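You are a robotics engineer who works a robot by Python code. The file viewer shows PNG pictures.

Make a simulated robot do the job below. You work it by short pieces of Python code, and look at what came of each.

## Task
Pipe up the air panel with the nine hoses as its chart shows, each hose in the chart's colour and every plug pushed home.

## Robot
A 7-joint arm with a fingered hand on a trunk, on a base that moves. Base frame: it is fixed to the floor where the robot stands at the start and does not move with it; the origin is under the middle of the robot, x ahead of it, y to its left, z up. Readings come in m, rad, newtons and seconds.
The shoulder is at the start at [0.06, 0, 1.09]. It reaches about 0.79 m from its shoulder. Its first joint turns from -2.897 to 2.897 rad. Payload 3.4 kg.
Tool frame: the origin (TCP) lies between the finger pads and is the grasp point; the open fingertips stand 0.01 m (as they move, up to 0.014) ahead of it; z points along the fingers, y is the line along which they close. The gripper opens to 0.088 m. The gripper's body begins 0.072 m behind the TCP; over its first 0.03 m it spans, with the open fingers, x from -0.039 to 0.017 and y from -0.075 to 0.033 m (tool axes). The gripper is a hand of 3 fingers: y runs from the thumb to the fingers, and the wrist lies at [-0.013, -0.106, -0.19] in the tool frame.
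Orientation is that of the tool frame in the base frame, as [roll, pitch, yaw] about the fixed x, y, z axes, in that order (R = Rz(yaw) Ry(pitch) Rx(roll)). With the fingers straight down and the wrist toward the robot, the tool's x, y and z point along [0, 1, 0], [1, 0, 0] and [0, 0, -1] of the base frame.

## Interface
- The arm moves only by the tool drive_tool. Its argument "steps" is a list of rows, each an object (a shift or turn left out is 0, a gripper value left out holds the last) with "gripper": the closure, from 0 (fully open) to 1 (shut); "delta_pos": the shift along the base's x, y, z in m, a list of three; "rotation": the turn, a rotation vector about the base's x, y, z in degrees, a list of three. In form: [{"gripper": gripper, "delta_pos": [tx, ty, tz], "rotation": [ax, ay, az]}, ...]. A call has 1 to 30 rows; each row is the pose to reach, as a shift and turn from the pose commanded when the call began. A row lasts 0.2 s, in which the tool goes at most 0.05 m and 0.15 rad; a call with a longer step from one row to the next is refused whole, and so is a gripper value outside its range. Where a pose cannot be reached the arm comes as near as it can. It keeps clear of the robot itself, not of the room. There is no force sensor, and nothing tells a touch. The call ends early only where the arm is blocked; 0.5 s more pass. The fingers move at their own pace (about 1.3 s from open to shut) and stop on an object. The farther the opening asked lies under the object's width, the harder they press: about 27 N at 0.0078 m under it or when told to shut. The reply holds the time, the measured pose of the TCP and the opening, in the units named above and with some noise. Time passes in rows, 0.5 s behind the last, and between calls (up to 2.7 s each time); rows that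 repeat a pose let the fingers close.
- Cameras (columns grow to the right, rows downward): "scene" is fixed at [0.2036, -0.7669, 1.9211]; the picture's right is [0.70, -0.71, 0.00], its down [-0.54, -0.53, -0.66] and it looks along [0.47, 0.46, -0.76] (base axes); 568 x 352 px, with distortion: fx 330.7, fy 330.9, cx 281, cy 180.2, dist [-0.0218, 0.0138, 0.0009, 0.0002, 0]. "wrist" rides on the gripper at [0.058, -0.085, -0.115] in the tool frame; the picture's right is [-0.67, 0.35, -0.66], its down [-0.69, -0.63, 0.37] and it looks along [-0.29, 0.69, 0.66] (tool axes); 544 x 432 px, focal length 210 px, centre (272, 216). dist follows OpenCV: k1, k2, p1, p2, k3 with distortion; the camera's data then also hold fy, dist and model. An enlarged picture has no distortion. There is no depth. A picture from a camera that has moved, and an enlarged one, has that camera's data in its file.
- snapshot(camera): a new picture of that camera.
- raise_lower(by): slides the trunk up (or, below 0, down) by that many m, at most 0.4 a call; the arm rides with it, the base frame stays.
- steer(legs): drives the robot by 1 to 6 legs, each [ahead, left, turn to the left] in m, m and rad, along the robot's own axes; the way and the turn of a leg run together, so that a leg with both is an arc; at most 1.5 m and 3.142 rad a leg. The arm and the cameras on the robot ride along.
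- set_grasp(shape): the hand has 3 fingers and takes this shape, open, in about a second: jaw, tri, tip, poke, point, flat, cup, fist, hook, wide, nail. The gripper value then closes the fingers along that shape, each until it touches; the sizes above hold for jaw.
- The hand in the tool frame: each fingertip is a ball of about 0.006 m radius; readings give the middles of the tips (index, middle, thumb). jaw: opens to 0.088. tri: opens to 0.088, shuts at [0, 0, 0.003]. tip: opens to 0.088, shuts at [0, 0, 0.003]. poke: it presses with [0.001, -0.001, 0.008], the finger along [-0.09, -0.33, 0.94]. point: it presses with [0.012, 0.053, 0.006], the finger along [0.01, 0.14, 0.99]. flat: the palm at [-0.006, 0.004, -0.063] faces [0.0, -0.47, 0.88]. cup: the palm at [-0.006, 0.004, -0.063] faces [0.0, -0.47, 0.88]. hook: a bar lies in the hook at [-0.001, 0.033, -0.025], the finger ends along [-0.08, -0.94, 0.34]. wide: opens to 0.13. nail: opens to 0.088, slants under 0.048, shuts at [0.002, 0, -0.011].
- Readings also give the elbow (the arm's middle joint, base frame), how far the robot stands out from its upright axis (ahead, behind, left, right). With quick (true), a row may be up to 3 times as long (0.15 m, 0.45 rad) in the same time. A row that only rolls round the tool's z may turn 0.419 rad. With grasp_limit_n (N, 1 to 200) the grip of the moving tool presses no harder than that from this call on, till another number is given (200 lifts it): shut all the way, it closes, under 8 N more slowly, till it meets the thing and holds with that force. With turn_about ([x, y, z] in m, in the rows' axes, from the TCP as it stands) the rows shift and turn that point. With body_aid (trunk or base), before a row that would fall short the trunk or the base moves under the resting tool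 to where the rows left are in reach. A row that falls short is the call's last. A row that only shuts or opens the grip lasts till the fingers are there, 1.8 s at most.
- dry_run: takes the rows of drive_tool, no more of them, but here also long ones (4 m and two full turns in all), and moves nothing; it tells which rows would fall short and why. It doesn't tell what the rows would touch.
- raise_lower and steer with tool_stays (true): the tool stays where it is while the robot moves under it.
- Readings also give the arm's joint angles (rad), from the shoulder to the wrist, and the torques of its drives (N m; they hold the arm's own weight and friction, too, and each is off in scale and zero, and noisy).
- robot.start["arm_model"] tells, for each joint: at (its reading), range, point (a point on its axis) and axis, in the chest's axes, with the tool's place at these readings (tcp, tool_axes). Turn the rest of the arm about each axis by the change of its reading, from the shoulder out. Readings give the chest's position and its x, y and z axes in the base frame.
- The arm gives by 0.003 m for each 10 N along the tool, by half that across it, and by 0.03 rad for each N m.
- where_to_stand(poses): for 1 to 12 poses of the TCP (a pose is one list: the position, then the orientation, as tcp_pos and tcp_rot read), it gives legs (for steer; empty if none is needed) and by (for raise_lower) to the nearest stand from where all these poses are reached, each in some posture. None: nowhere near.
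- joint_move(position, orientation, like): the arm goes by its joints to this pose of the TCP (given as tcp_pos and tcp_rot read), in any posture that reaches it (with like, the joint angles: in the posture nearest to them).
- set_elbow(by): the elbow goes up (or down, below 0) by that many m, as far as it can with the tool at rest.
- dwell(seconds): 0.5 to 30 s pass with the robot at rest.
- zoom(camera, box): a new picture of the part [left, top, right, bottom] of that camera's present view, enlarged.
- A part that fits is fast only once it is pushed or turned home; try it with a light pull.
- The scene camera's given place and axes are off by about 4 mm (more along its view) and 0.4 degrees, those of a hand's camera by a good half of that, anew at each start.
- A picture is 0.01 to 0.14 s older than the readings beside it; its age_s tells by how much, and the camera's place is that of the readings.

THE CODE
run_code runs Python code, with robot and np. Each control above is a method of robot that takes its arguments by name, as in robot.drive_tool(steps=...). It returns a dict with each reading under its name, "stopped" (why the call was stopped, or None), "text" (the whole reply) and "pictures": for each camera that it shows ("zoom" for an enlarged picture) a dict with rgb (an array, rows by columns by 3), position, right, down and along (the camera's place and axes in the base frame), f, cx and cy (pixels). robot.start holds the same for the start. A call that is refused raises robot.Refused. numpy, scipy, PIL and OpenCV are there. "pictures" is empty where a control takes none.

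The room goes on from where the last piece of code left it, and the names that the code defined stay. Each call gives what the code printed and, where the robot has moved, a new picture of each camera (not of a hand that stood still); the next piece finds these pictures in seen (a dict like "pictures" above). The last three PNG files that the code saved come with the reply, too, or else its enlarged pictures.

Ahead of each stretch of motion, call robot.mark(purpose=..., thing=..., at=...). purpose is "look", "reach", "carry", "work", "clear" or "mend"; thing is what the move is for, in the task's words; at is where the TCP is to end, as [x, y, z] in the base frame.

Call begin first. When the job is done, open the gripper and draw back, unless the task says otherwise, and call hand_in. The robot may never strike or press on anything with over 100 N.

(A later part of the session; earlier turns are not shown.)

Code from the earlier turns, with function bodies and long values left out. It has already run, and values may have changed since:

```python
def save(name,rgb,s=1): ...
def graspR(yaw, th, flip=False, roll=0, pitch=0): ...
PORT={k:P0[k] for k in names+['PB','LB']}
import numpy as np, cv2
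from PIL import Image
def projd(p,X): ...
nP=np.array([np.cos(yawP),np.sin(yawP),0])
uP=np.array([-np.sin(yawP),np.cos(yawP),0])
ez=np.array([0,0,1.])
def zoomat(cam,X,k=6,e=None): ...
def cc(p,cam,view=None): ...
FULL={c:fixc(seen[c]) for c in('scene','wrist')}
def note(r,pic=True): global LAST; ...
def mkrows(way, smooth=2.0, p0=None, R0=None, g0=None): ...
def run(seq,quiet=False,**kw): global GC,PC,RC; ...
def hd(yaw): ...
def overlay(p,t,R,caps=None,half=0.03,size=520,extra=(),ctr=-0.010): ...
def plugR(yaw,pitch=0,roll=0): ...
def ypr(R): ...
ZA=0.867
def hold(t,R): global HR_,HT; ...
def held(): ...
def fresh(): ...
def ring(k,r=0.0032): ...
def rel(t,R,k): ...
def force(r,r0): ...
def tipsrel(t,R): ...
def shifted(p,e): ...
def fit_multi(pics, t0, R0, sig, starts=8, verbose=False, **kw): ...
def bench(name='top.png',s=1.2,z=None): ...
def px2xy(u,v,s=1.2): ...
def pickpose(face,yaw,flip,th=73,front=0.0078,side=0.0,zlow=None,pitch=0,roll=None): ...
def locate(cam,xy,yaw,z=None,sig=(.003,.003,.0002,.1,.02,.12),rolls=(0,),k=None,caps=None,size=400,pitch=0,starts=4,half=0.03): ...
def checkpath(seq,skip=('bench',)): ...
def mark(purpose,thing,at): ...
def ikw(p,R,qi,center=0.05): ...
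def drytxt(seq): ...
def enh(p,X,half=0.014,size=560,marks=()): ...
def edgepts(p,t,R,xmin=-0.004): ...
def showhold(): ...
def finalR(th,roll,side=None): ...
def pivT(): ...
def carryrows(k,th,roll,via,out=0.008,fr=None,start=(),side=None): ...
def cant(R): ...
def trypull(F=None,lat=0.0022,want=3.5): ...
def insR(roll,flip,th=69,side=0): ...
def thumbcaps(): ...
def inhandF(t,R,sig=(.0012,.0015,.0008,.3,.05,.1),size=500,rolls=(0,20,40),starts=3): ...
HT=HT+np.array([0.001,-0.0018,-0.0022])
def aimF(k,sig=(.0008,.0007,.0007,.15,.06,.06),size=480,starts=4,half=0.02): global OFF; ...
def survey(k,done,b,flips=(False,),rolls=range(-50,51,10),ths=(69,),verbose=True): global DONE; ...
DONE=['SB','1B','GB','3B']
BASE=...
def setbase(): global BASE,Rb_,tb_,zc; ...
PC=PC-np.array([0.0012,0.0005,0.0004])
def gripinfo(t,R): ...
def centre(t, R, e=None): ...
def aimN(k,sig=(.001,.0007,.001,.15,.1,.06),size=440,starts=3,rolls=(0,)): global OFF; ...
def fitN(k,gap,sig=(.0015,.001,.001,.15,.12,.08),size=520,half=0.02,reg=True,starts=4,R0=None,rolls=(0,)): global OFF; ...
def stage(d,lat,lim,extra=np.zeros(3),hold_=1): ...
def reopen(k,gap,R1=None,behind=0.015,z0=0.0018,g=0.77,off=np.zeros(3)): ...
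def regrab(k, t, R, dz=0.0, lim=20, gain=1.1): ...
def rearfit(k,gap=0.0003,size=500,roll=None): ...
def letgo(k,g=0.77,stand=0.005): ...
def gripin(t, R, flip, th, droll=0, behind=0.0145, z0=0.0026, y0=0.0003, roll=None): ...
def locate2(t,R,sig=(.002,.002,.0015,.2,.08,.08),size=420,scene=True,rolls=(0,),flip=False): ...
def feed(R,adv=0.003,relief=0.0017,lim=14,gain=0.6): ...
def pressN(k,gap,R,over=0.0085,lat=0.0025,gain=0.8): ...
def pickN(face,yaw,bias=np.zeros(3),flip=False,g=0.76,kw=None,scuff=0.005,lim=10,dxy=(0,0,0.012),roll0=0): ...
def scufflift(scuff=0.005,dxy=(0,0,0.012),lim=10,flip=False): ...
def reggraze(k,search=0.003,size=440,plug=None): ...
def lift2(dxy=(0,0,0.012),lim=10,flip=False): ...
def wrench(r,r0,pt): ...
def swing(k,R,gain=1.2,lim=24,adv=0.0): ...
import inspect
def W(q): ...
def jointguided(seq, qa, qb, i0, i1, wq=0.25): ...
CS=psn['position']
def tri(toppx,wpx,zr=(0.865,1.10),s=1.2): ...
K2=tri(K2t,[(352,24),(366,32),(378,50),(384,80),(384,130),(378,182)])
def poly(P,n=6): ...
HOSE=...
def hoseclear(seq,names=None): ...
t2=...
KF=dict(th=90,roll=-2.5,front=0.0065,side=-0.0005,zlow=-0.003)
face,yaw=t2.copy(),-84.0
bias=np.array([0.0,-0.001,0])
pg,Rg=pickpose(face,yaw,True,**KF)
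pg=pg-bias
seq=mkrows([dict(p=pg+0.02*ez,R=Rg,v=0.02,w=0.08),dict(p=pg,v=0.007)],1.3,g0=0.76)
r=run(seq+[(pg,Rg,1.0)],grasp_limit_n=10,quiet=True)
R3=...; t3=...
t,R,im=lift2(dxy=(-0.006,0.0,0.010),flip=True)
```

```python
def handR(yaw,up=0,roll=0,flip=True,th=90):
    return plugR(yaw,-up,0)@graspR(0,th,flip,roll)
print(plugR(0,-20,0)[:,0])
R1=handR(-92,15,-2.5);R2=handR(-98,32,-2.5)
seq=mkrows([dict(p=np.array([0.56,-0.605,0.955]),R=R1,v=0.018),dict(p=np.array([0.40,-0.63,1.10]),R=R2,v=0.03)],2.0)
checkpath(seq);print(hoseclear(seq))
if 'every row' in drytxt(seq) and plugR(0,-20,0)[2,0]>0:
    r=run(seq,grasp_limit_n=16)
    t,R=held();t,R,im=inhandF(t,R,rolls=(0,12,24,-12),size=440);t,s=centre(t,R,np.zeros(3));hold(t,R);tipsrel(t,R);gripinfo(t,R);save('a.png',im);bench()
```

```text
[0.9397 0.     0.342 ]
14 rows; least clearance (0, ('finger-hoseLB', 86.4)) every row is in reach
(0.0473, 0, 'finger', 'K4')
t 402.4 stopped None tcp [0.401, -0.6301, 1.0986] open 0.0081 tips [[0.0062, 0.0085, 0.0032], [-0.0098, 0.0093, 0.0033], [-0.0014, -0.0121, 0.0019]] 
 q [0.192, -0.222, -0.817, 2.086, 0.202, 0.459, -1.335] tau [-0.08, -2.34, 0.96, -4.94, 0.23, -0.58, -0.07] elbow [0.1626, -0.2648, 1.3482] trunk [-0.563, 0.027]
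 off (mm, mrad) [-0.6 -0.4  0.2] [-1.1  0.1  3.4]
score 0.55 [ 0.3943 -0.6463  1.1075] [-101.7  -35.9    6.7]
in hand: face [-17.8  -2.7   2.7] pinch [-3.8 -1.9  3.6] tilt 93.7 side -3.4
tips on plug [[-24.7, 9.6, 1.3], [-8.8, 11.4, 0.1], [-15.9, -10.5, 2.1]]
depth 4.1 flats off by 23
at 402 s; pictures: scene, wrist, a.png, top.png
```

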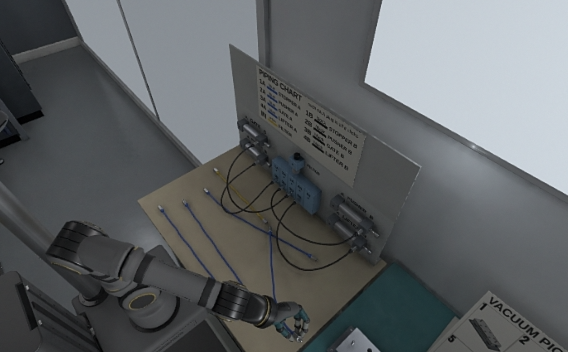

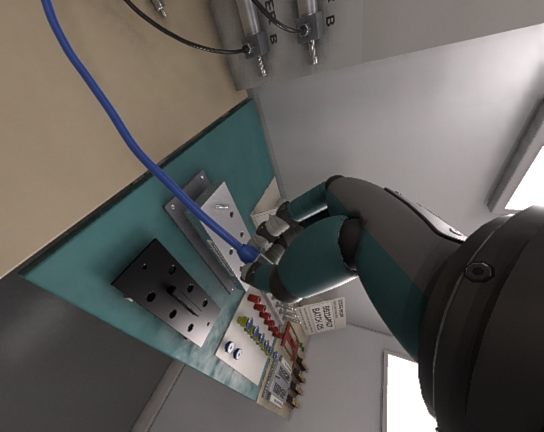

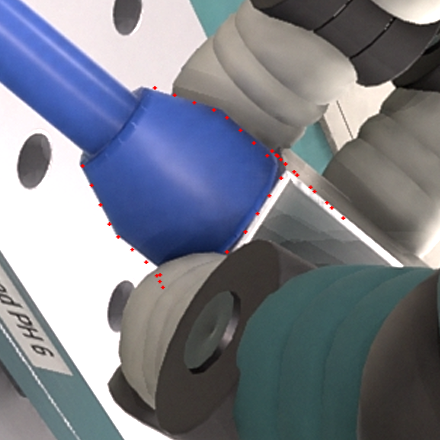

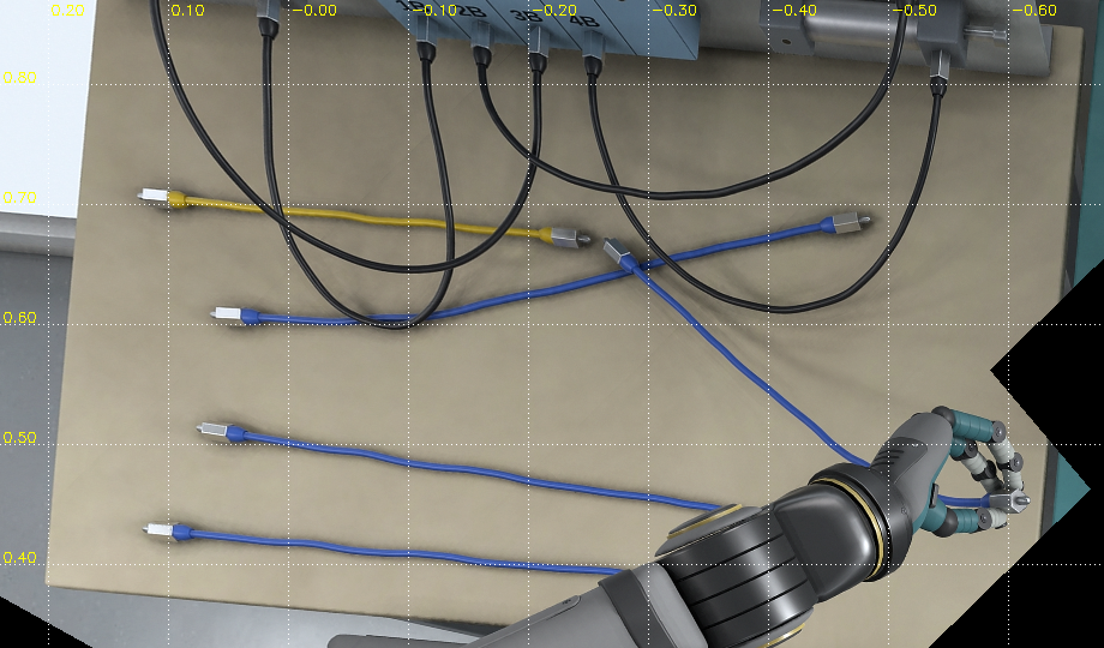

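```python
from scipy.optimize import minimize
ZB=0.8607
class Rod:
    def __init__(s,X,L,ell=0.13,wp=0.5,mu=0.6):
        s.n=len(X);s.X=np.array(X,float);s.L=L;n=s.n
        s.l=np.r_[0.03,np.full(n-3,(L-0.06)/(n-3)),0.03];s.EI=ell**3;s.mu=mu
        s.w=np.zeros(n);s.w[:-1]+=s.l/2;s.w[1:]+=s.l/2;s.w[[0,1,-1,-2]]+=np.array([.6,.4,.6,.4])*wp
        s.r=np.full(n,0.003);s.r[[0,1,-1,-2]]=0.0069;s.kb=s.EI/np.r_[s.l[1]/2,s.l[2:-2],s.l[-2]/2] if False else s.EI/np.r_[s.l[1]/2,np.full(n-4,s.l[1]),s.l[1]/2]
        s.N=s.w.copy();s.fix={};s.sup=[]
    def E(s,x,X0):
        X=x.reshape(-1,3)*1e-3;G=np.zeros_like(X);e=X[1:]-X[:-1];d=np.linalg.norm(e,axis=1);t=e/d[:,None];ks=3000.
        E=ks/2*((d-s.l)**2).sum();f=ks*(d-s.l)[:,None]*t;G[1:]+=f;G[:-1]-=f
        c=(t[1:]*t[:-1]).sum(1);E+=(s.kb*(1-c)).sum()
        a=-s.kb[:,None]*(t[1:]-c[:,None]*t[:-1])/d[:-1,None];b=-s.kb[:,None]*(t[:-1]-c[:,None]*t[1:])/d[1:,None]
        G[1:-1]+=a-b;G[:-2]-=a;G[2:]+=b
        E+=(s.w*(X[:,2]-ZB)).sum();G[:,2]+=s.w
        pen=np.maximum(0,ZB+s.r-X[:,2]);kf=600.;E+=kf/2*(pen**2).sum();G[:,2]-=kf*pen;s.Nn=kf*pen
        dx=(X-X0)[:,:2];m=np.sqrt((dx**2).sum(1)+1e-8);E+=(s.mu*s.N*m).sum();G[:,:2]+=(s.mu*s.N/m)[:,None]*dx
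        for i,p in s.fix.items(): E+=ks*((X[i]-p)**2).sum();G[i]+=2*ks*(X[i]-p)
        return E*1e3,G.ravel()
    def step(s,it=2):
        X0=s.X.copy()
        for k in range(it):
            r=minimize(s.E,s.X.ravel()*1e3,args=(X0,),jac=True,method='L-BFGS-B',options=dict(maxiter=1500,maxcor=30,ftol=1e-13,gtol=1e-5));s.X=r.x.reshape(-1,3)*1e-3;s.E(r.x,X0);s.N=0.3*s.N+0.7*s.Nn if k<it-1 else s.Nn.copy()
    def clamp(s,end,face,d):
        if end==0: s.fix[0]=face;s.fix[1]=face-0.03*d
        else: s.fix[s.n-1]=face;s.fix[s.n-2]=face-0.03*d
def resample(P,L,n=20):
    P=poly(P,30);u=np.r_[0,np.cumsum(np.linalg.norm(np.diff(P,axis=0),axis=1))];l=np.r_[0,np.cumsum(np.r_[0.03,np.full(n-3,(L-0.06)/(n-3)),0.03])]/L*u[-1]
    return np.stack([np.interp(l,u,P[:,i]) for i in range(3)],1),u[-1]
import time
for L in (0.53,0.55):
  for ell in (0.11,0.14,0.18,0.25):
    X,u=resample([PORT['PB']]+list(HOSE['K2'][::6])+[PORT['2B']],L);rd=Rod(X,L,ell);rd.clamp(0,PORT['PB'],nP);rd.clamp(1,PORT['2B'],nP);rd.N*=0;t0=time.time();rd.step(2)
    Pp=poly(rd.X,10);print(L,ell,round(u,3),[(Pp[np.linalg.norm(Pp-k_,axis=1).argmin()]-k_).round(3).tolist() for k_ in K2[[1,3,5,6]]],round(time.time()-t0,2))
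```

```text
0.53 0.11 0.545 [[0.007, 0.005, -0.006], [0.015, 0.001, -0.005], [0.014, -0.007, -0.017], [0.014, -0.006, -0.022]] 0.28
0.53 0.14 0.545 [[0.006, 0.005, -0.003], [0.008, 0.006, 0.004], [0.004, -0.0, 0.003], [0.004, -0.002, -0.001]] 0.16
0.53 0.18 0.545 [[0.006, 0.005, -0.002], [0.006, 0.007, 0.01], [-0.002, 0.007, 0.015], [-0.001, 0.005, 0.012]] 0.14
0.53 0.25 0.545 [[0.006, 0.007, -0.002], [0.004, 0.008, 0.014], [-0.009, 0.009, 0.024], [-0.008, 0.009, 0.021]] 0.07
0.55 0.11 0.545 [[0.007, 0.002, -0.005], [0.011, -0.004, -0.008], [0.006, -0.016, -0.027], [0.006, -0.008, -0.037]] 0.19
0.55 0.14 0.545 [[0.004, 0.004, -0.004], [0.002, 0.002, 0.0], [-0.009, -0.003, -0.006], [-0.009, -0.003, -0.011]] 0.18
0.55 0.18 0.545 [[0.004, 0.004, -0.002], [-0.001, 0.004, 0.009], [-0.016, 0.005, 0.01], [-0.015, 0.006, 0.007]] 0.17
0.55 0.25 0.545 [[0.004, 0.006, -0.002], [-0.001, 0.003, 0.015], [-0.021, 0.009, 0.022], [-0.021, 0.01, 0.019]] 0.09
at 402 s; pictures: none, as the robot has not moved
```

```python
import copy
def simpath(rd,faces,dirs,end=0):
    for f,d in zip(faces,dirs):
        i=[0,1] if end==0 else [-1,-2];sh=f-rd.X[i[0]];w=np.linspace(1,0,rd.n)**3;w=w if end==0 else w[::-1]
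        rd.clamp(end,f,d);rd.step(2)
    return rd
def interp(keys,step=0.015):
    F=[];D=[]
    for (f0,y0,u0),(f1,y1,u1) in zip(keys,keys[1:]):
        f0,f1=np.array(f0),np.array(f1);n=int(np.ceil(max(np.linalg.norm(f1-f0)/step,abs(y1-y0)/8,abs(u1-u0)/8)))
        for s in np.linspace(0,1,n+1)[1:]: F.append(f0+(f1-f0)*s);D.append(plugR(y0+(y1-y0)*s,-(u0+(u1-u0)*s),0)[:,0])
    return F,D
def far(rd,end=1):
    a,b=(rd.X[-1],rd.X[-2]) if end==1 else (rd.X[0],rd.X[1]);return a.round(3).tolist(),round(float(np.degrees(np.arctan2(*(a-b)[1::-1]))))
def ontop(pts,z=0.864): return [np.r_[px2xy(u,v),z] for u,v in pts]
B1=ontop([(1012,312),(975,317),(860,333),(740,341),(630,330),(530,297),(450,262),(415,244),(378,227)])
X,u=resample(B1,0.54);print(u)
fresh();pw=cc(FULL['wrist'],'wrist');psn=cc(FULL['scene'],'scene');imw=np.ascontiguousarray(pw['rgb']).copy();RD={}
for wp,col in ((0.2,(255,0,0)),(0.6,(0,255,0)),(1.5,(255,255,0))):
    rd=Rod(X,0.54,0.14,wp);t0=time.time()
    simpath(rd,*interp([((0.61,-0.603,0.8676),-84,0),((0.603,-0.607,0.888),-86,2),((0.558,-0.622,0.957),-94,18),((0.3943,-0.6463,1.1075),-101.7,35.9)]));print(wp,far(rd),time.time()-t0);RD[wp]=rd
    for q in projd(pw,rd.X[:14]): cv2.circle(imw,(int(q[0]),int(q[1])),2,col,-1)
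save('a.png',imw,1.5)
```

```text
0.5474670593445278
0.2 ([0.611, -0.242, 0.867], 58) 6.7247889041900635
0.6 ([0.615, -0.234, 0.867], 59) 5.263109445571899
1.5 ([0.619, -0.225, 0.865], 59) 4.420148849487305
at 402 s; pictures: a.png
```

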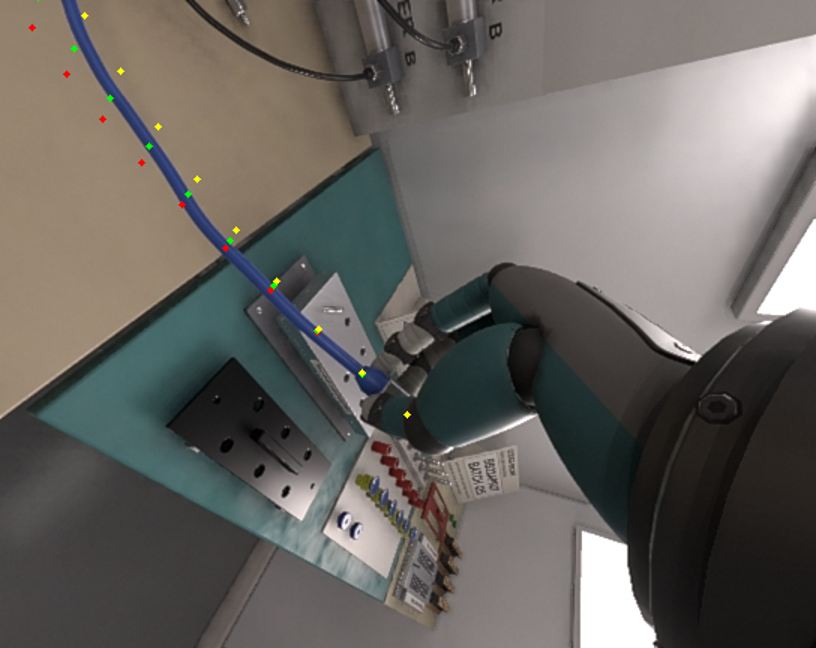

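```python
rd0=copy.deepcopy(RD[0.6]);f=np.array([0.669,-0.265,0.8676]);rd0.clamp(1,f,plugR(45,8,0)[:,0]);rd0.step(3);del rd0.fix[rd0.n-1],rd0.fix[rd0.n-2];rd0.step(2);print(far(rd0))
k0=((0.3943,-0.6463,1.1075),-101.7,35.9);LAf=PORT['LA']
tail=[((0.70,-0.44,1.06),-10,22),((0.755,-0.438,0.97),-5,20),(LAf-0.012*nP,-5,20),(LAf,-5,0)]
cands={'direct':[((0.55,-0.56,1.10),-60,30)],
'A':[((0.33,-0.68,1.16),-105,42),((0.50,-0.62,1.12),-65,35)],
'A2':[((0.33,-0.68,1.16),-105,42),((0.52,-0.68,1.06),-75,30),((0.62,-0.56,1.08),-35,25)],
'B':[((0.33,-0.58,1.22),-100,50),((0.50,-0.50,1.2),-60,45)],
'C':[((0.36,-0.56,1.28),-95,55),((0.45,-0.45,1.30),-70,60),((0.60,-0.46,1.15),-30,35)],
}
for n,c in cands.items():
    rd=copy.deepcopy(rd0);ks=[k0]+c+tail;o=[]
    for a,b in zip(ks,ks[1:]): simpath(rd,*interp([a,b],0.02));o.append(far(rd))
    print(n,o);RD[n]=rd
```

```text
([0.664, -0.269, 0.867], 49)
direct [([0.664, -0.269, 0.867], 49), ([0.664, -0.269, 0.867], 49), ([0.665, -0.269, 0.867], 32), ([0.665, -0.27, 0.867], 27), ([0.665, -0.27, 0.867], 25)]
A [([0.601, -0.339, 0.867], 47), ([0.601, -0.339, 0.867], 47), ([0.601, -0.339, 0.867], 46), ([0.602, -0.34, 0.867], 38), ([0.602, -0.34, 0.867], 35), ([0.602, -0.34, 0.867], 33)]
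A2 [([0.601, -0.339, 0.867], 47), ([0.601, -0.339, 0.867], 47), ([0.601, -0.339, 0.867], 47), ([0.601, -0.339, 0.867], 47), ([0.602, -0.339, 0.867], 39), ([0.602, -0.339, 0.867], 35), ([0.602, -0.339, 0.867], 34)]
B [([0.612, -0.315, 0.867], 37), ([0.612, -0.316, 0.867], 33), ([0.613, -0.317, 0.867], 30), ([0.613, -0.317, 0.867], 25), ([0.613, -0.317, 0.867], 22), ([0.613, -0.317, 0.867], 21)]
C [([0.596, -0.33, 0.867], 37), ([0.596, -0.33, 0.866], 19), ([0.596, -0.33, 0.867], 18), ([0.596, -0.33, 0.867], 17), ([0.596, -0.33, 0.867], 14), ([0.596, -0.329, 0.867], 14), ([0.595, -0.326, 0.867], 20)]
at 402 s; pictures: none, as the robot has not moved
```

```python
def loopmodel(a,b,L=0.54,bulge=0.2):
    A,B=PORT[a],PORT[b];P=[A,A-0.1*nP,(A+B)/2-bulge*nP,B-0.1*nP,B];X,u=resample(P,L);rd=Rod(X,L,0.14);rd.clamp(0,A,nP);rd.clamp(1,B,nP);rd.N*=0;rd.mu=0.01;rd.step(2);return rd.X
for n,(a,b) in dict(K1=('1B','SB'),K3=('3B','GB'),K4=('4B','LB')).items():
    X=loopmodel(a,b);HOSE[n]=poly(X[1:-1],4);print(n,X[3:-3:2].round(3).tolist())
def totop(X,s=1.2):
    X=np.atleast_2d(X);A=CS+(X-CS)*((CS[2]-ZA)/(CS[2]-X[:,2]))[:,None];return np.c_[(0.24-A[:,1])*1000*s,(0.87-A[:,0])*1000*s]
im=np.array(Image.open('top.png').convert('RGB'))
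for n,H in HOSE.items():
    for q in totop(H[::2]): cv2.circle(im,(int(q[0]),int(q[1])),2,(255,0,0),-1)
save('a.png',im)
cands={'D':[((0.34,-0.63,1.27),-100,55),((0.50,-0.56,1.20),-60,40)],
'E':[((0.36,-0.48,1.33),-95,60),((0.50,-0.47,1.24),-55,45)],
'F':[((0.29,-0.70,1.20),-105,45),((0.50,-0.62,1.12),-65,35)],
}
for n,c in cands.items():
  for mu in (0.25,0.6):
    rd=copy.deepcopy(rd0);rd.mu=mu;ks=[k0]+c+tail;o=[]
    for a,b in zip(ks,ks[1:]): simpath(rd,*interp([a,b],0.025));o.append(far(rd))
    print(n,mu,o[0],o[2],o[-1]);RD[n,mu]=rd
```

```text
K1 [[0.729, -0.154, 0.92], [0.677, -0.154, 0.898], [0.63, -0.135, 0.874], [0.605, -0.088, 0.864], [0.62, -0.037, 0.875], [0.665, -0.015, 0.901], [0.715, -0.021, 0.926]]
K3 [[0.722, -0.229, 0.921], [0.674, -0.204, 0.907], [0.638, -0.161, 0.903], [0.624, -0.11, 0.919], [0.638, -0.066, 0.952], [0.67, -0.042, 0.99], [0.715, -0.035, 1.024]]
K4 [[0.718, -0.286, 0.919], [0.67, -0.307, 0.897], [0.634, -0.345, 0.877], [0.614, -0.396, 0.869], [0.615, -0.452, 0.876], [0.635, -0.5, 0.896], [0.672, -0.534, 0.922]]
D 0.25 ([0.555, -0.378, 0.867], 43) ([0.56, -0.382, 0.867], 25) ([0.372, -0.253, 0.867], 108)
D 0.6 ([0.566, -0.37, 0.867], 44) ([0.567, -0.371, 0.867], 37) ([0.566, -0.37, 0.867], 32)
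E 0.25 ([0.565, -0.335, 0.867], 25) ([0.547, -0.293, 0.867], 41) ([0.464, -0.203, 0.867], 80)
E 0.6 ([0.574, -0.328, 0.867], 27) ([0.574, -0.328, 0.867], 20) ([0.572, -0.322, 0.867], 30)
F 0.25 ([0.539, -0.398, 0.867], 45) ([0.557, -0.388, 0.867], 26) ([0.352, -0.269, 0.867], 115)
F 0.6 ([0.553, -0.388, 0.867], 45) ([0.553, -0.388, 0.867], 43) ([0.552, -0.387, 0.867], 40)
at 402 s; pictures: a.png
```

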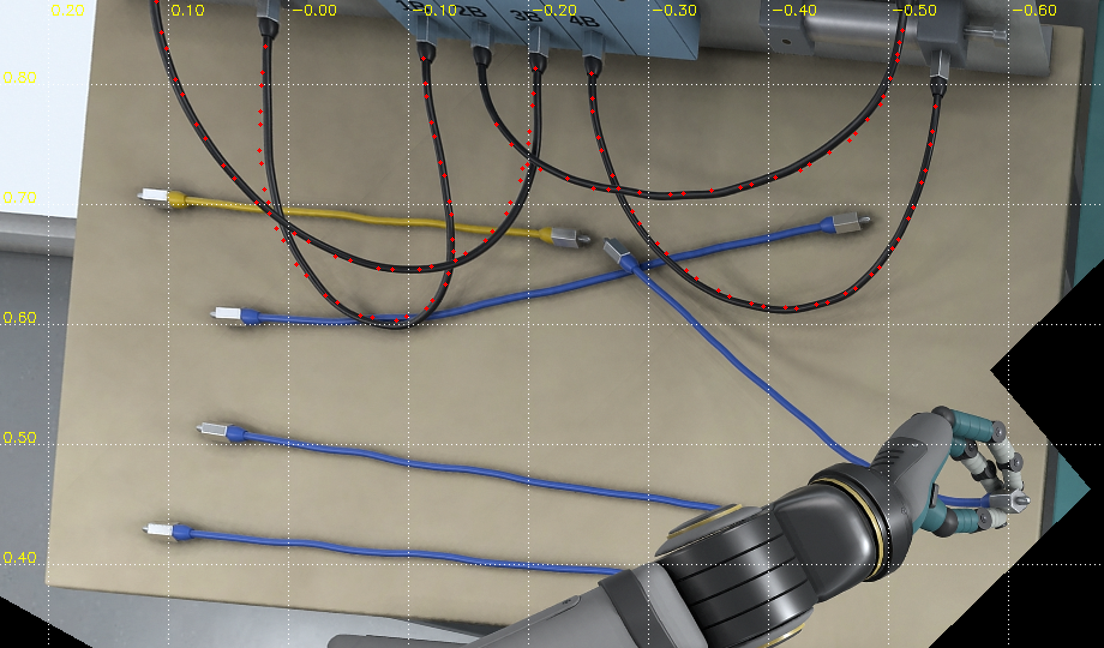

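```python
def way(face,yaw,up,roll,flip=True,**kw):
    Rr=handR(yaw,up,roll,flip);return dict(p=np.array(face)-Rr@HT,R=Rr,**kw)
seq=mkrows([way((0.345,-0.55,1.29),-95,52,-5,v=0.028),way((0.50,-0.49,1.23),-58,42,-12,v=0.034),way((0.63,-0.455,1.12),-25,28,-25,v=0.034)],2.0)
checkpath(seq);print(hoseclear(seq),len(seq))
q=np.array(LAST['joint angles'])
for p,Rr,g in seq[::2]: q,e=ikw(p,Rr,q,center=0.0);print(p.round(3),q.round(2),round(e,4))
```

```text
20 rows; least clearance (19, ('finger-PA', 152.3)) every row is in reach
(0.1201, 19, 'finger', 'K2') 20
[ 0.398 -0.627  1.106] [ 0.23 -0.26 -0.77  2.1   0.15  0.46 -1.29] 0.0
[ 0.387 -0.606  1.146] [ 0.39 -0.41 -0.55  2.14 -0.09  0.52 -1.1 ] 0.0
[ 0.374 -0.582  1.192] [ 0.5  -0.56 -0.38  2.15 -0.21  0.61 -1.01] 0.0
[ 0.36  -0.558  1.237] [ 0.55 -0.68 -0.27  2.12 -0.27  0.71 -0.98] 0.0
[ 0.362 -0.534  1.27 ] [ 0.55 -0.74 -0.2   2.08 -0.29  0.8  -1.  ] 0.0
[ 0.412 -0.51   1.252] [ 0.4  -0.68 -0.22  2.07 -0.21  0.81 -1.09] 0.0
[ 0.469 -0.486  1.23 ] [ 0.21 -0.57 -0.29  2.03 -0.1   0.8  -1.22] 0.0
[ 0.52  -0.469  1.197] [ 0.05 -0.41 -0.39  1.97  0.01  0.79 -1.39] 0.0
[ 0.568 -0.457  1.155] [-0.1  -0.19 -0.51  1.88  0.15  0.81 -1.6 ] 0.0
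[ 0.611 -0.446  1.118] [-0.17  0.05 -0.6   1.75  0.35  0.89 -1.83] 0.0
at 402 s; pictures: scene, wrist
```

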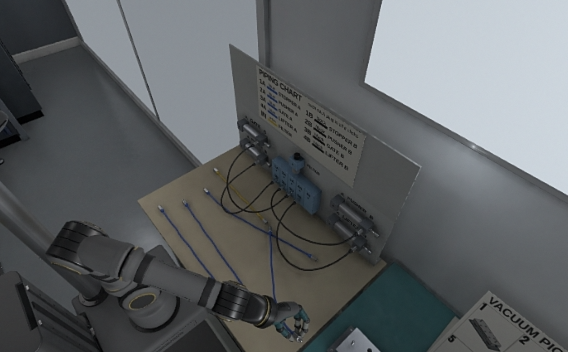

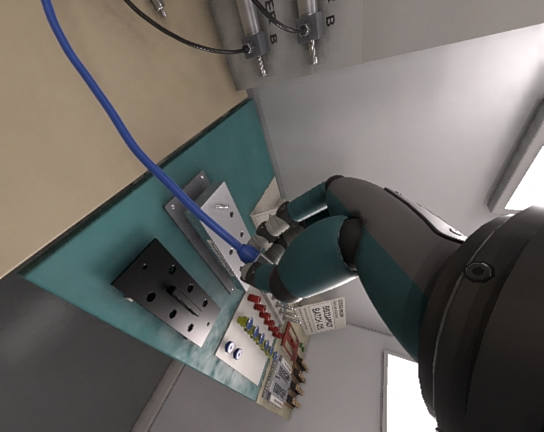

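```python
r=run(seq,grasp_limit_n=16)
t,R=held();t,R,im=inhandF(t,R,rolls=(0,12,24,-12),size=440);t,s=centre(t,R,np.zeros(3));hold(t,R);tipsrel(t,R);gripinfo(t,R);save('a.png',im);bench()
```

```text
t 408.9 stopped None tcp [0.6179, -0.4454, 1.1136] open 0.0086 tips [[0.0062, 0.0085, 0.0032], [-0.0088, 0.0101, 0.003], [0.0004, -0.0118, 0.0031]] 
 q [0.965, 0.105, 0.602, 1.71, 0.213, 0.876, -1.751] tau [0.27, -6.78, 0.61, -4.74, 0.22, -0.32, 0.01] elbow [0.2516, -0.2881, 1.3439] trunk [-0.563, 0.027]
 off (mm, mrad) [ 1.5 -1.7 -1.3] [-2.7  0.7  0.9]
score 0.60 [ 0.6331 -0.4541  1.1173] [-18.9 -30.   27.5]
in hand: face [-17.6   0.7   2.9] pinch [-3.7 -0.2  3.9] tilt 94.1 side 3.7
tips on plug [[-22.7, 9.0, -4.2], [-7.6, 9.1, -5.3], [-18.2, -9.4, 5.3]]
depth 3.3 flats off by -26
at 409 s; pictures: scene, wrist, a.png, top.png
```

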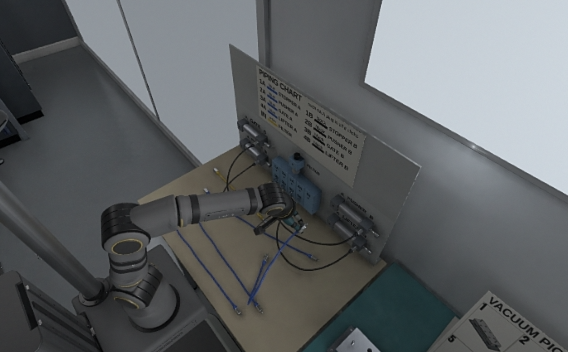

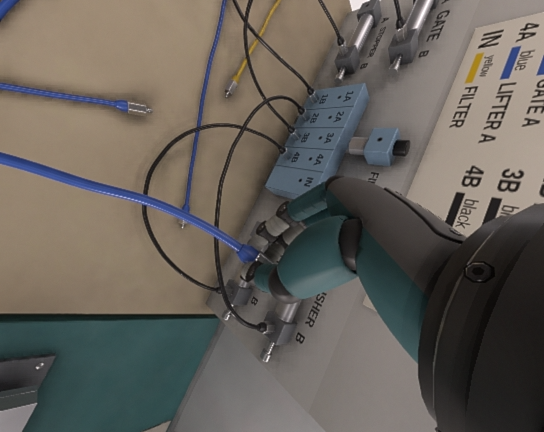

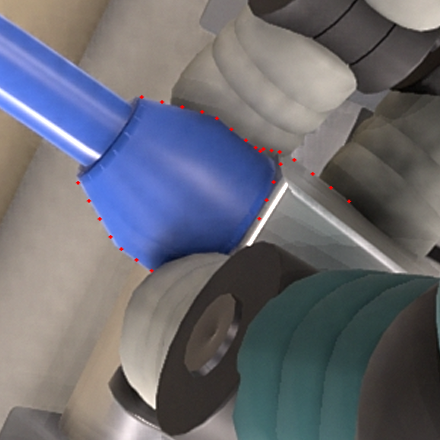

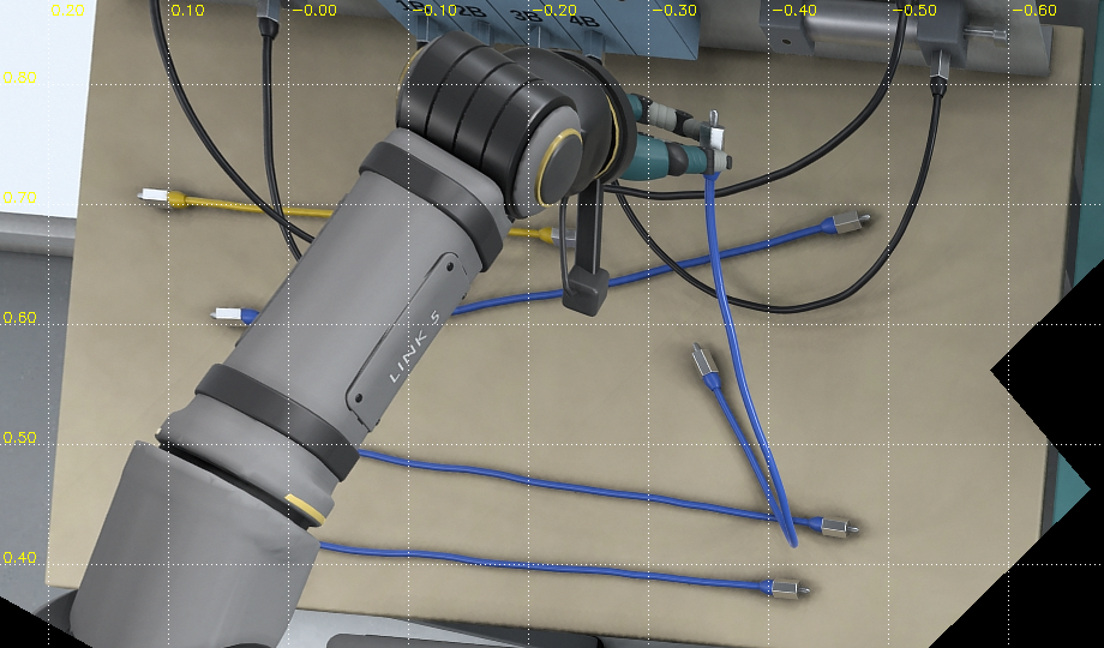

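```python
import dis
t,R=held();t,R,im=locate2(t,R,sig=(.001,.001,.001,.2,.06,.06),flip=True,rolls=(0,15,-15));hold(t,R);showhold();tipsrel(t,R);gripinfo(t,R);save('a.png',im)
Rf=finalR(71,-38);print(Rf)
out=carryrows('LA',71,-38,[np.array([0.70,-0.44,1.06]),np.array([0.735,-0.438,0.985])])
print(type(out),len(out))
seq=out if isinstance(out,list) else out[0]
for p,Rr,g in seq: print(p.round(3),(p+Rr@HT).round(3),ypr(Rr@HR_))
print(hoseclear(seq))
```

```text
face [ 0.6317 -0.4517  1.1183] [-13.9 -23.2  46.3] score 0.39
in hand: face [-16.    1.3   0.4] pinch [-2.3 -1.4  0.5] tilt 90.4 side 11.0
tips on plug [[-20.5, 8.5, -7.9], [-5.4, 7.4, -7.2], [-18.6, -9.7, 2.6]]
depth 0.5 flats off by 14
[[-0.9296  0.2584  0.2628]
 [ 0.0238  0.7537 -0.6568]
 [-0.3678 -0.6043 -0.7068]]
at home [('finger-LA', 2.1), ('palm-valve', 11.8), ('thumb-LA', 14.7)] reach 0.531
<class 'list'> 11
[ 0.624 -0.444  1.108] [ 0.638 -0.449  1.115] [-13.3 -23.   46. ]
[ 0.646 -0.443  1.095] [ 0.66  -0.448  1.101] [-11.3 -22.5  44.7]
[ 0.675 -0.441  1.076] [ 0.69  -0.445  1.082] [ -8.6 -21.6  43. ]
[ 0.699 -0.44   1.053] [ 0.714 -0.443  1.059] [ -6.  -20.7  41.2]
[ 0.717 -0.439  1.023] [ 0.732 -0.442  1.029] [ -2.9 -19.5  39.3]
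[ 0.729 -0.438  0.993] [ 0.744 -0.44   0.998] [  0.3 -18.1  37.2]
[ 0.733 -0.439  0.964] [ 0.749 -0.439  0.969] [  4.5 -16.   34.7]
[ 0.737 -0.439  0.948] [ 0.752 -0.439  0.953] [  7.  -14.7  33.2]
[ 0.746 -0.44   0.942] [ 0.761 -0.44   0.947] [  7.4 -14.5  33. ]
[ 0.753 -0.441  0.94 ] [ 0.769 -0.441  0.945] [  7.4 -14.5  33. ]
[ 0.756 -0.441  0.939] [ 0.772 -0.441  0.944] [  7.4 -14.5  33. ]
(0.0386, 7, 'thumb', 'K2')
at 409 s; pictures: a.png
```

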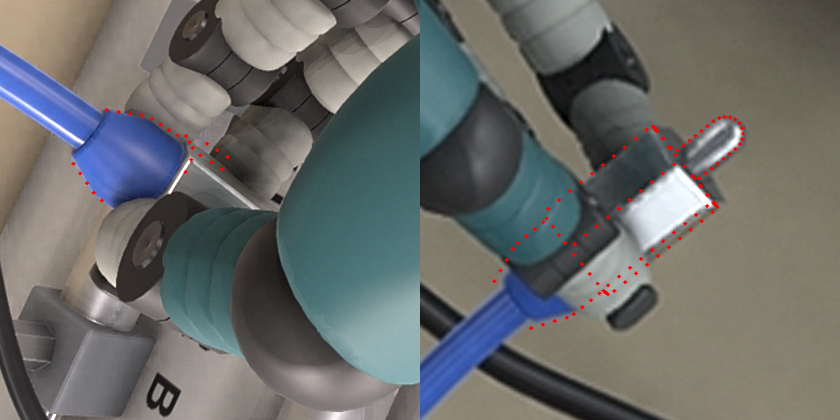

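```python
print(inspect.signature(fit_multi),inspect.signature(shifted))
def duo(t,R,rolls=(0,),size=480,its=2):
    pw=cc(zoomat('wrist',t-0.02*R[:,0],6),'wrist');ps=cc(zoomat('scene',t-0.006*R[:,0],6),'scene');caps=thumbcaps()
    t,R,sc=fit_multi([pw],t,R,(.0012,.0015,.0008,.3,.05,.1),starts=3,caps=caps,xmin=[-1],N=220,rolls=np.radians(rolls),piv=-0.02);t,s=centre(t,R,np.zeros(3));print('wrist %.2f'%sc,ypr(R))
    for it in range(its):
        ts,Rs,sc=fit_multi([ps],t,R,(.002,.002,.002,.05,.03,.03),starts=4,caps=caps,xmin=[-0.012],N=220,piv=0.0);e=t-ts;d=t-CS;d/=np.linalg.norm(d);e-=d*(e@d);print('scene %.2f'%sc,ypr(Rs),(e*1e3).round(1))
        p2=shifted(ps,e);t,R,sc=fit_multi([pw,p2],t,R,(.0006,.0006,.0006,.1,.04,.04),starts=2,caps=caps,xmin=[-1,-0.012],N=240,piv=-0.016);print('both %.2f'%sc,ypr(R))
    hold(t,R);showhold();tipsrel(t,R);gripinfo(t,R)
    return t,R,e,np.hstack([overlay(pw,t,R,caps,size=size,half=0.018,ctr=-0.02),overlay(p2,t,R,size=size,half=0.022,ctr=-0.006)])
t,R,e,im=duo(np.array([0.6331,-0.4541,1.1173]),plugR(-18.9,-30,27.5),rolls=(0,15,-15));save('a.png',im)
```

```text
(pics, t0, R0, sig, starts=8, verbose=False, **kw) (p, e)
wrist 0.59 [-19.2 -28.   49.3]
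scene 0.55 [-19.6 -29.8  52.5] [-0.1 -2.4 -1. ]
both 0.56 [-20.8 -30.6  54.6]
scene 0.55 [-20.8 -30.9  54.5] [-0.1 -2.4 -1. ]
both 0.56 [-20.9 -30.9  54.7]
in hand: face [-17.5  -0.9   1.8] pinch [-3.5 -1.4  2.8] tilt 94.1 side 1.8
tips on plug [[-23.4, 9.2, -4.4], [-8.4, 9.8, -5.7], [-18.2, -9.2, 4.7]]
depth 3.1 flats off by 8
at 409 s; pictures: a.png
```

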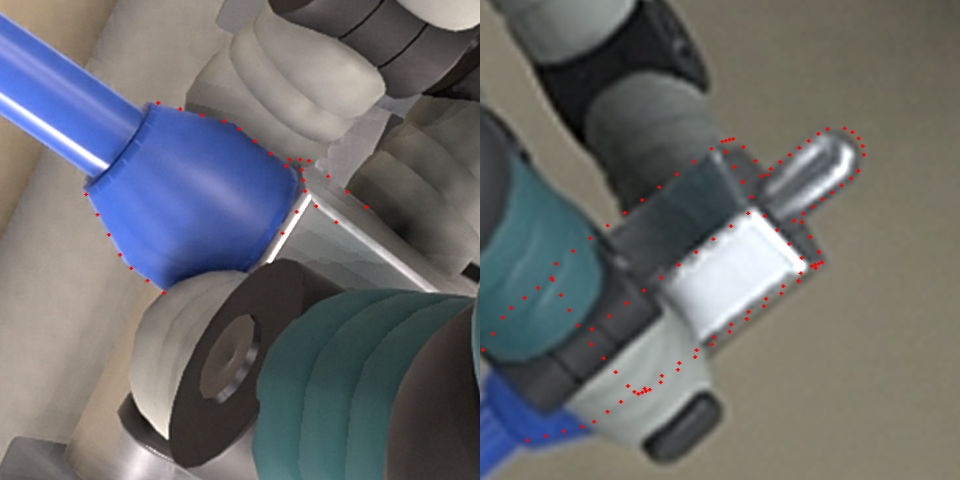

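```python
seq=carryrows('LA',73,-38,[np.array([0.70,-0.44,1.06]),np.array([0.738,-0.438,0.985])]);checkpath(seq);print(hoseclear(seq))
if 'every row' in drytxt(seq):
    r=run(seq+[seq[-1]],grasp_limit_n=16);REF=LAST
    t,R,im=aimF('LA');save('a.png',im)
```

```text
at home [('finger-LA', 7.2), ('palm-valve', 12.0), ('flange-PA', 12.8)] reach 0.552
11 rows; least clearance (10, ('finger-LA', 18.7)) every row is in reach
(0.0394, 7, 'finger', 'K2')
t 411.5 stopped None tcp [0.7555, -0.4432, 0.9396] open 0.0085 tips [[0.0027, 0.0087, 0.0041], [-0.0093, 0.0087, 0.0036], [0.0, -0.011, 0.0015]] 
 q [0.468, 0.963, 0.504, 1.004, -0.422, 1.018, -1.758] tau [-0.27, -12.95, 2.03, -4.5, 0.06, -0.28, -0.02] elbow [0.4107, -0.3587, 1.2137] trunk [-0.563, 0.027]
 off (mm, mrad) [ 1.  -1.9 -0. ] [-0.8  5.2  2.3]
reg [('4A', 0.95), ('3A', 0.97), ('2A', 0.93)] res 0.0 hand shift (in,left,up) [-0.2  0.7  0.2]
score 0.55 roll 42
in hand: face [-18.2  -0.8   1.2] pinch [-4.3 -1.   2.1] tilt 93.8 side 0.8
tip to LA: in -6.6 left 0.0 up 1.4 | axis left 12.1 up 16.5 deg
tips on plug [[-20.9, 6.5, -7.5], [-8.9, 6.2, -7.6], [-18.4, -7.0, 7.1]]
at 412 s; pictures: scene, wrist, a.png
```

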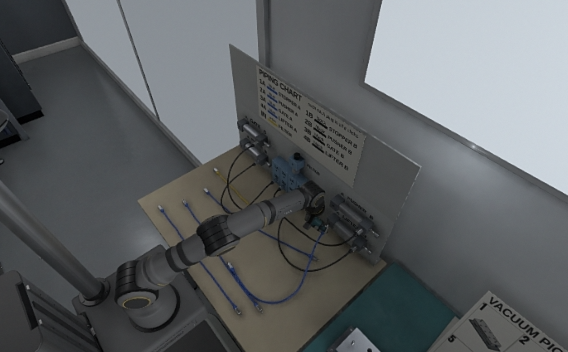

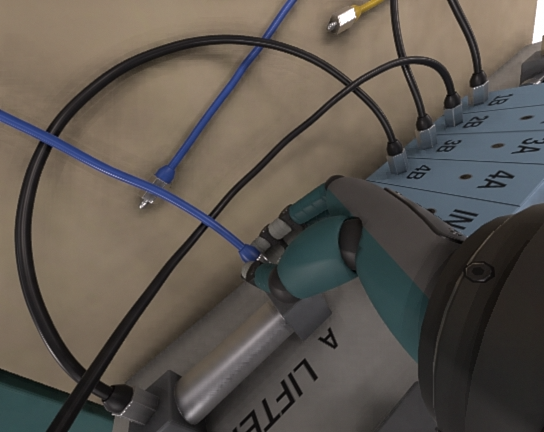

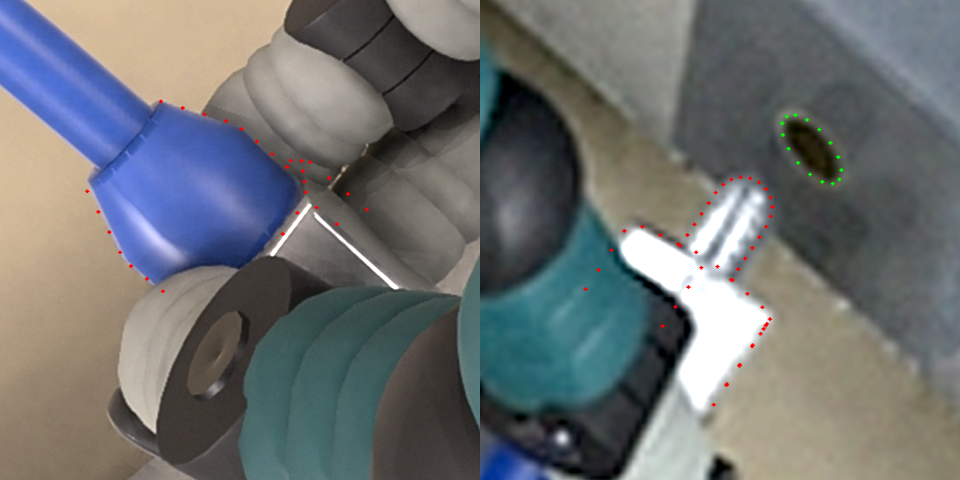

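```python
t1,R1=t.copy(),R.copy()
t,R,e,im=duo(*held(),rolls=(0,-10,10));rel(t,R,'LA');rel(t-e,R,'LA');save('a.png',im)
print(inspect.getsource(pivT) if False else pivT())
```

```text
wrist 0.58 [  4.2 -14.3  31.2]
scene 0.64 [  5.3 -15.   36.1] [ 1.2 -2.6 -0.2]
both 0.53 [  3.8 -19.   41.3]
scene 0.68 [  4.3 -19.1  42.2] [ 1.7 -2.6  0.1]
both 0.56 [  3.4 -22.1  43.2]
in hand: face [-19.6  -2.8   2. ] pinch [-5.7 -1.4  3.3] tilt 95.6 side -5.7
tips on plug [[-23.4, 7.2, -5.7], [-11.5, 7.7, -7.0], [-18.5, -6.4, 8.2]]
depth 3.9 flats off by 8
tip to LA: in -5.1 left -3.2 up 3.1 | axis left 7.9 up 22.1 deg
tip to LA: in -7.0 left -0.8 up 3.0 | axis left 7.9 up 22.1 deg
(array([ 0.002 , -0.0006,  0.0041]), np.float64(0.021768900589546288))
at 412 s; pictures: a.png
```

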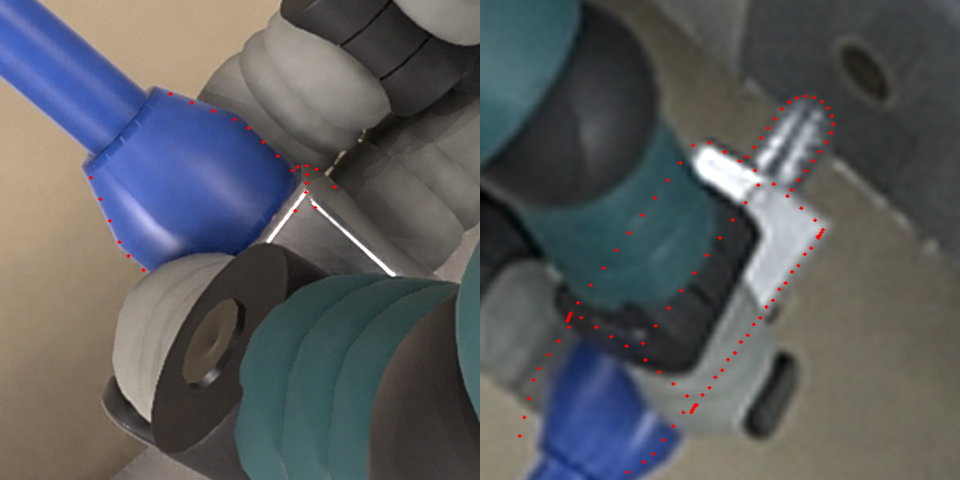

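```python
pw=cc(zoomat('wrist',t-0.02*R[:,0],6),'wrist');ps=cc(zoomat('scene',t-0.006*R[:,0],6),'scene');caps=thumbcaps();pv=t-0.02*R[:,0];ims=[]
print('wrist dir',(pv-pw['position'])/np.linalg.norm(pv-pw['position']))
for up in (10,14,18,22,26):
    R0=plugR(5,-up,38);t0=pv+0.02*R0[:,0]
    tw,Rw,sw=fit_multi([pw],t0,R0,(.0012,.0012,.0012,.2,.003,.08),starts=4,caps=caps,xmin=[-1],N=260,piv=-0.02)
    ts,Rs,ss=fit_multi([ps],t0-e,R0,(.002,.002,.002,.2,.003,.08),starts=4,caps=[(o-e,r_) for o,r_ in caps],xmin=[-0.012],N=260,piv=0.0)
    print(up,'wrist %.3f'%sw,ypr(Rw),'scene %.3f'%ss,ypr(Rs));rel(tw,Rw,'LA');tipsrel(tw,Rw)
    if up in(10,18,26): ims.append(np.vstack([overlay(pw,tw,Rw,caps,size=400,half=0.014,ctr=-0.021),enh(ps,ts,0.014,400,marks=[(edgepts(ps,ts,Rs,-0.012),(255,0,0))])]))
save('a.png',np.hstack(ims))
```

```text
wrist dir [ 0.5855 -0.0427 -0.8095]
10 wrist 0.513 [  5.9 -10.7  33.5] scene 0.583 [  7.6 -12.   41.3]
tip to LA: in -4.3 left -1.5 up -3.5 | axis left 10.8 up 10.7 deg
tips on plug [[-21.2, 6.8, -5.6], [-9.2, 6.9, -4.5], [-19.7, -6.7, 9.1]]
14 wrist 0.576 [  4.2 -13.4  30.5] scene 0.617 [  6.5 -15.1  41.1]
tip to LA: in -4.3 left -2.5 up -1.6 | axis left 9.0 up 13.4 deg
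tips on plug [[-21.8, 7.0, -6.0], [-9.9, 7.3, -5.4], [-19.3, -6.6, 8.6]]
18 wrist 0.553 [  4.6 -17.7  30.3] scene 0.626 [  5.9 -18.7  40.9]
tip to LA: in -4.9 left -2.4 up 0.4 | axis left 9.2 up 17.7 deg
tips on plug [[-22.2, 7.0, -5.7], [-10.2, 7.3, -6.0], [-18.7, -6.6, 8.7]]
22 wrist 0.531 [  4.7 -21.8  40.9] scene 0.651 [  5.  -22.   42.1]
tip to LA: in -5.6 left -2.5 up 2.7 | axis left 9.1 up 21.8 deg
tips on plug [[-22.8, 7.0, -5.7], [-10.8, 7.3, -6.9], [-18.2, -6.5, 8.4]]
26 wrist 0.555 [  5.  -26.   40.1] scene 0.613 [  4.4 -25.6  41.6]
tip to LA: in -6.5 left -2.5 up 4.7 | axis left 9.1 up 26.0 deg
tips on plug [[-23.1, 7.0, -5.6], [-11.3, 7.2, -7.6], [-17.6, -6.5, 8.2]]
at 412 s; pictures: a.png
```

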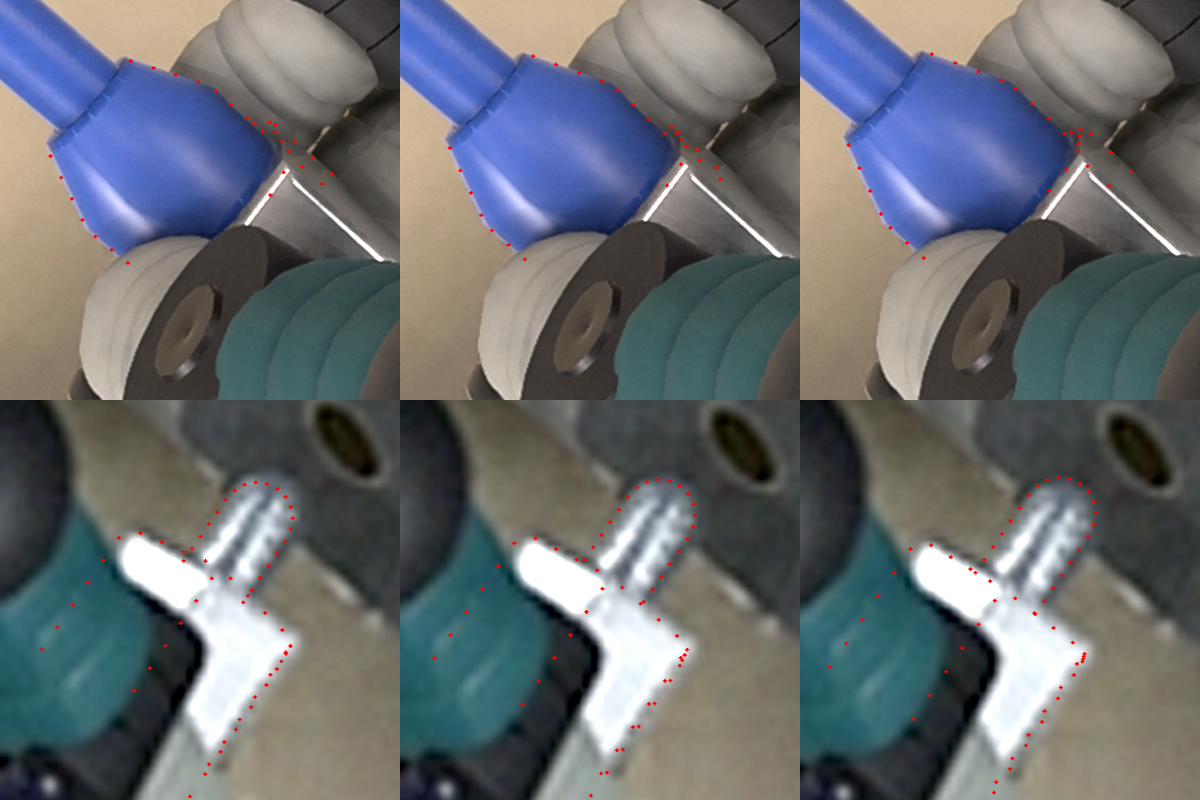

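```python
def pf(v): return v[0]*nP+v[1]*uP+v[2]*ez
def fp(v): return np.array([v@nP,v@uP,v[2]])
R0=plugR(4.6,-18.5,41);tw,Rw,sw=fit_multi([pw],pv+0.02*R0[:,0],R0,(.0012,.0012,.0012,.003,.003,.003),starts=2,caps=caps,xmin=[-1],N=260,piv=-0.02);hold(tw,Rw);showhold();rel(tw,Rw,'LA')
tip=PORT['LA']+pf([-0.0064,0.00015,0.0009]);OFF=tip-(tw+0.01*Rw[:,0]);print('OFF',fp(OFF)*1e3)
ball=tip-0.0025*Rw[:,0];d=PORT['LA']-0.0008*nP-ball;print(fp(d)*1e3)
mark('work','blue plug into LIFTER A',PORT['LA']-0.017*nP)
p0=PC.copy();lat=d-nP*(d@nP)
r=run([(p0+lat+f*(d@nP)*nP,RC,1.0) for f in (0.3,0.7,1,1)],grasp_limit_n=12,quiet=True);print('force',force(r,REF),r['fingertips'])
def scenefit(k,size=480,pitchsig=0.03):
    t,R=held();t=t+OFF;ps=cc(zoomat('scene',PORT[k],6),'scene');gap=(PORT[k]-t)@nP
    ts,Rs,ss=fit_multi([ps],t,R,(.001,.001,.001,.1,pitchsig,.05),starts=4,caps=[(o+OFF,r_) for o,r_ in thumbcaps()],xmin=[-0.012],N=260,piv=0.0,mask=lambda P:P[:,0]<max(gap-0.001,0.0001));print('scene %.2f'%ss,end=' ');rel(t,R,k);rel(ts,Rs,k)
    return ts,Rs,np.hstack([enh(ps,PORT[k]-0.004*nP,0.014,size),enh(ps,PORT[k]-0.004*nP,0.014,size,marks=[(edgepts(ps,t,R,-0.012),(255,0,0)),(ring(k,0.0034),(0,255,0))])])
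ts,Rs,im=scenefit('LA');save('a.png',im)
```

```text
in hand: face [-19.4  -1.5   2.5] pinch [-5.4 -0.9  3.4] tilt 93.5 side -2.6
tip to LA: in -4.9 left -2.4 up 1.3 | axis left 9.1 up 18.5 deg
OFF [-1.49    2.5381 -0.3833]
[ 7.9373  0.2466 -0.1065]
 off (mm, mrad) [-0.2 -1.6 -0.4] [-1.3  4.8  1.2]
force [1.  0.5 2.4] [[0.0037, 0.0076, 0.0024], [-0.0094, 0.0099, 0.0032], [-0.0018, -0.0119, 0.0017]]
scene 0.35 tip to LA: in 0.2 left 0.5 up 0.4 | axis left 9.1 up 18.5 deg
tip to LA: in 1.5 left 0.4 up 1.6 | axis left 11.7 up 21.6 deg
at 414 s; pictures: scene, wrist, a.png
```

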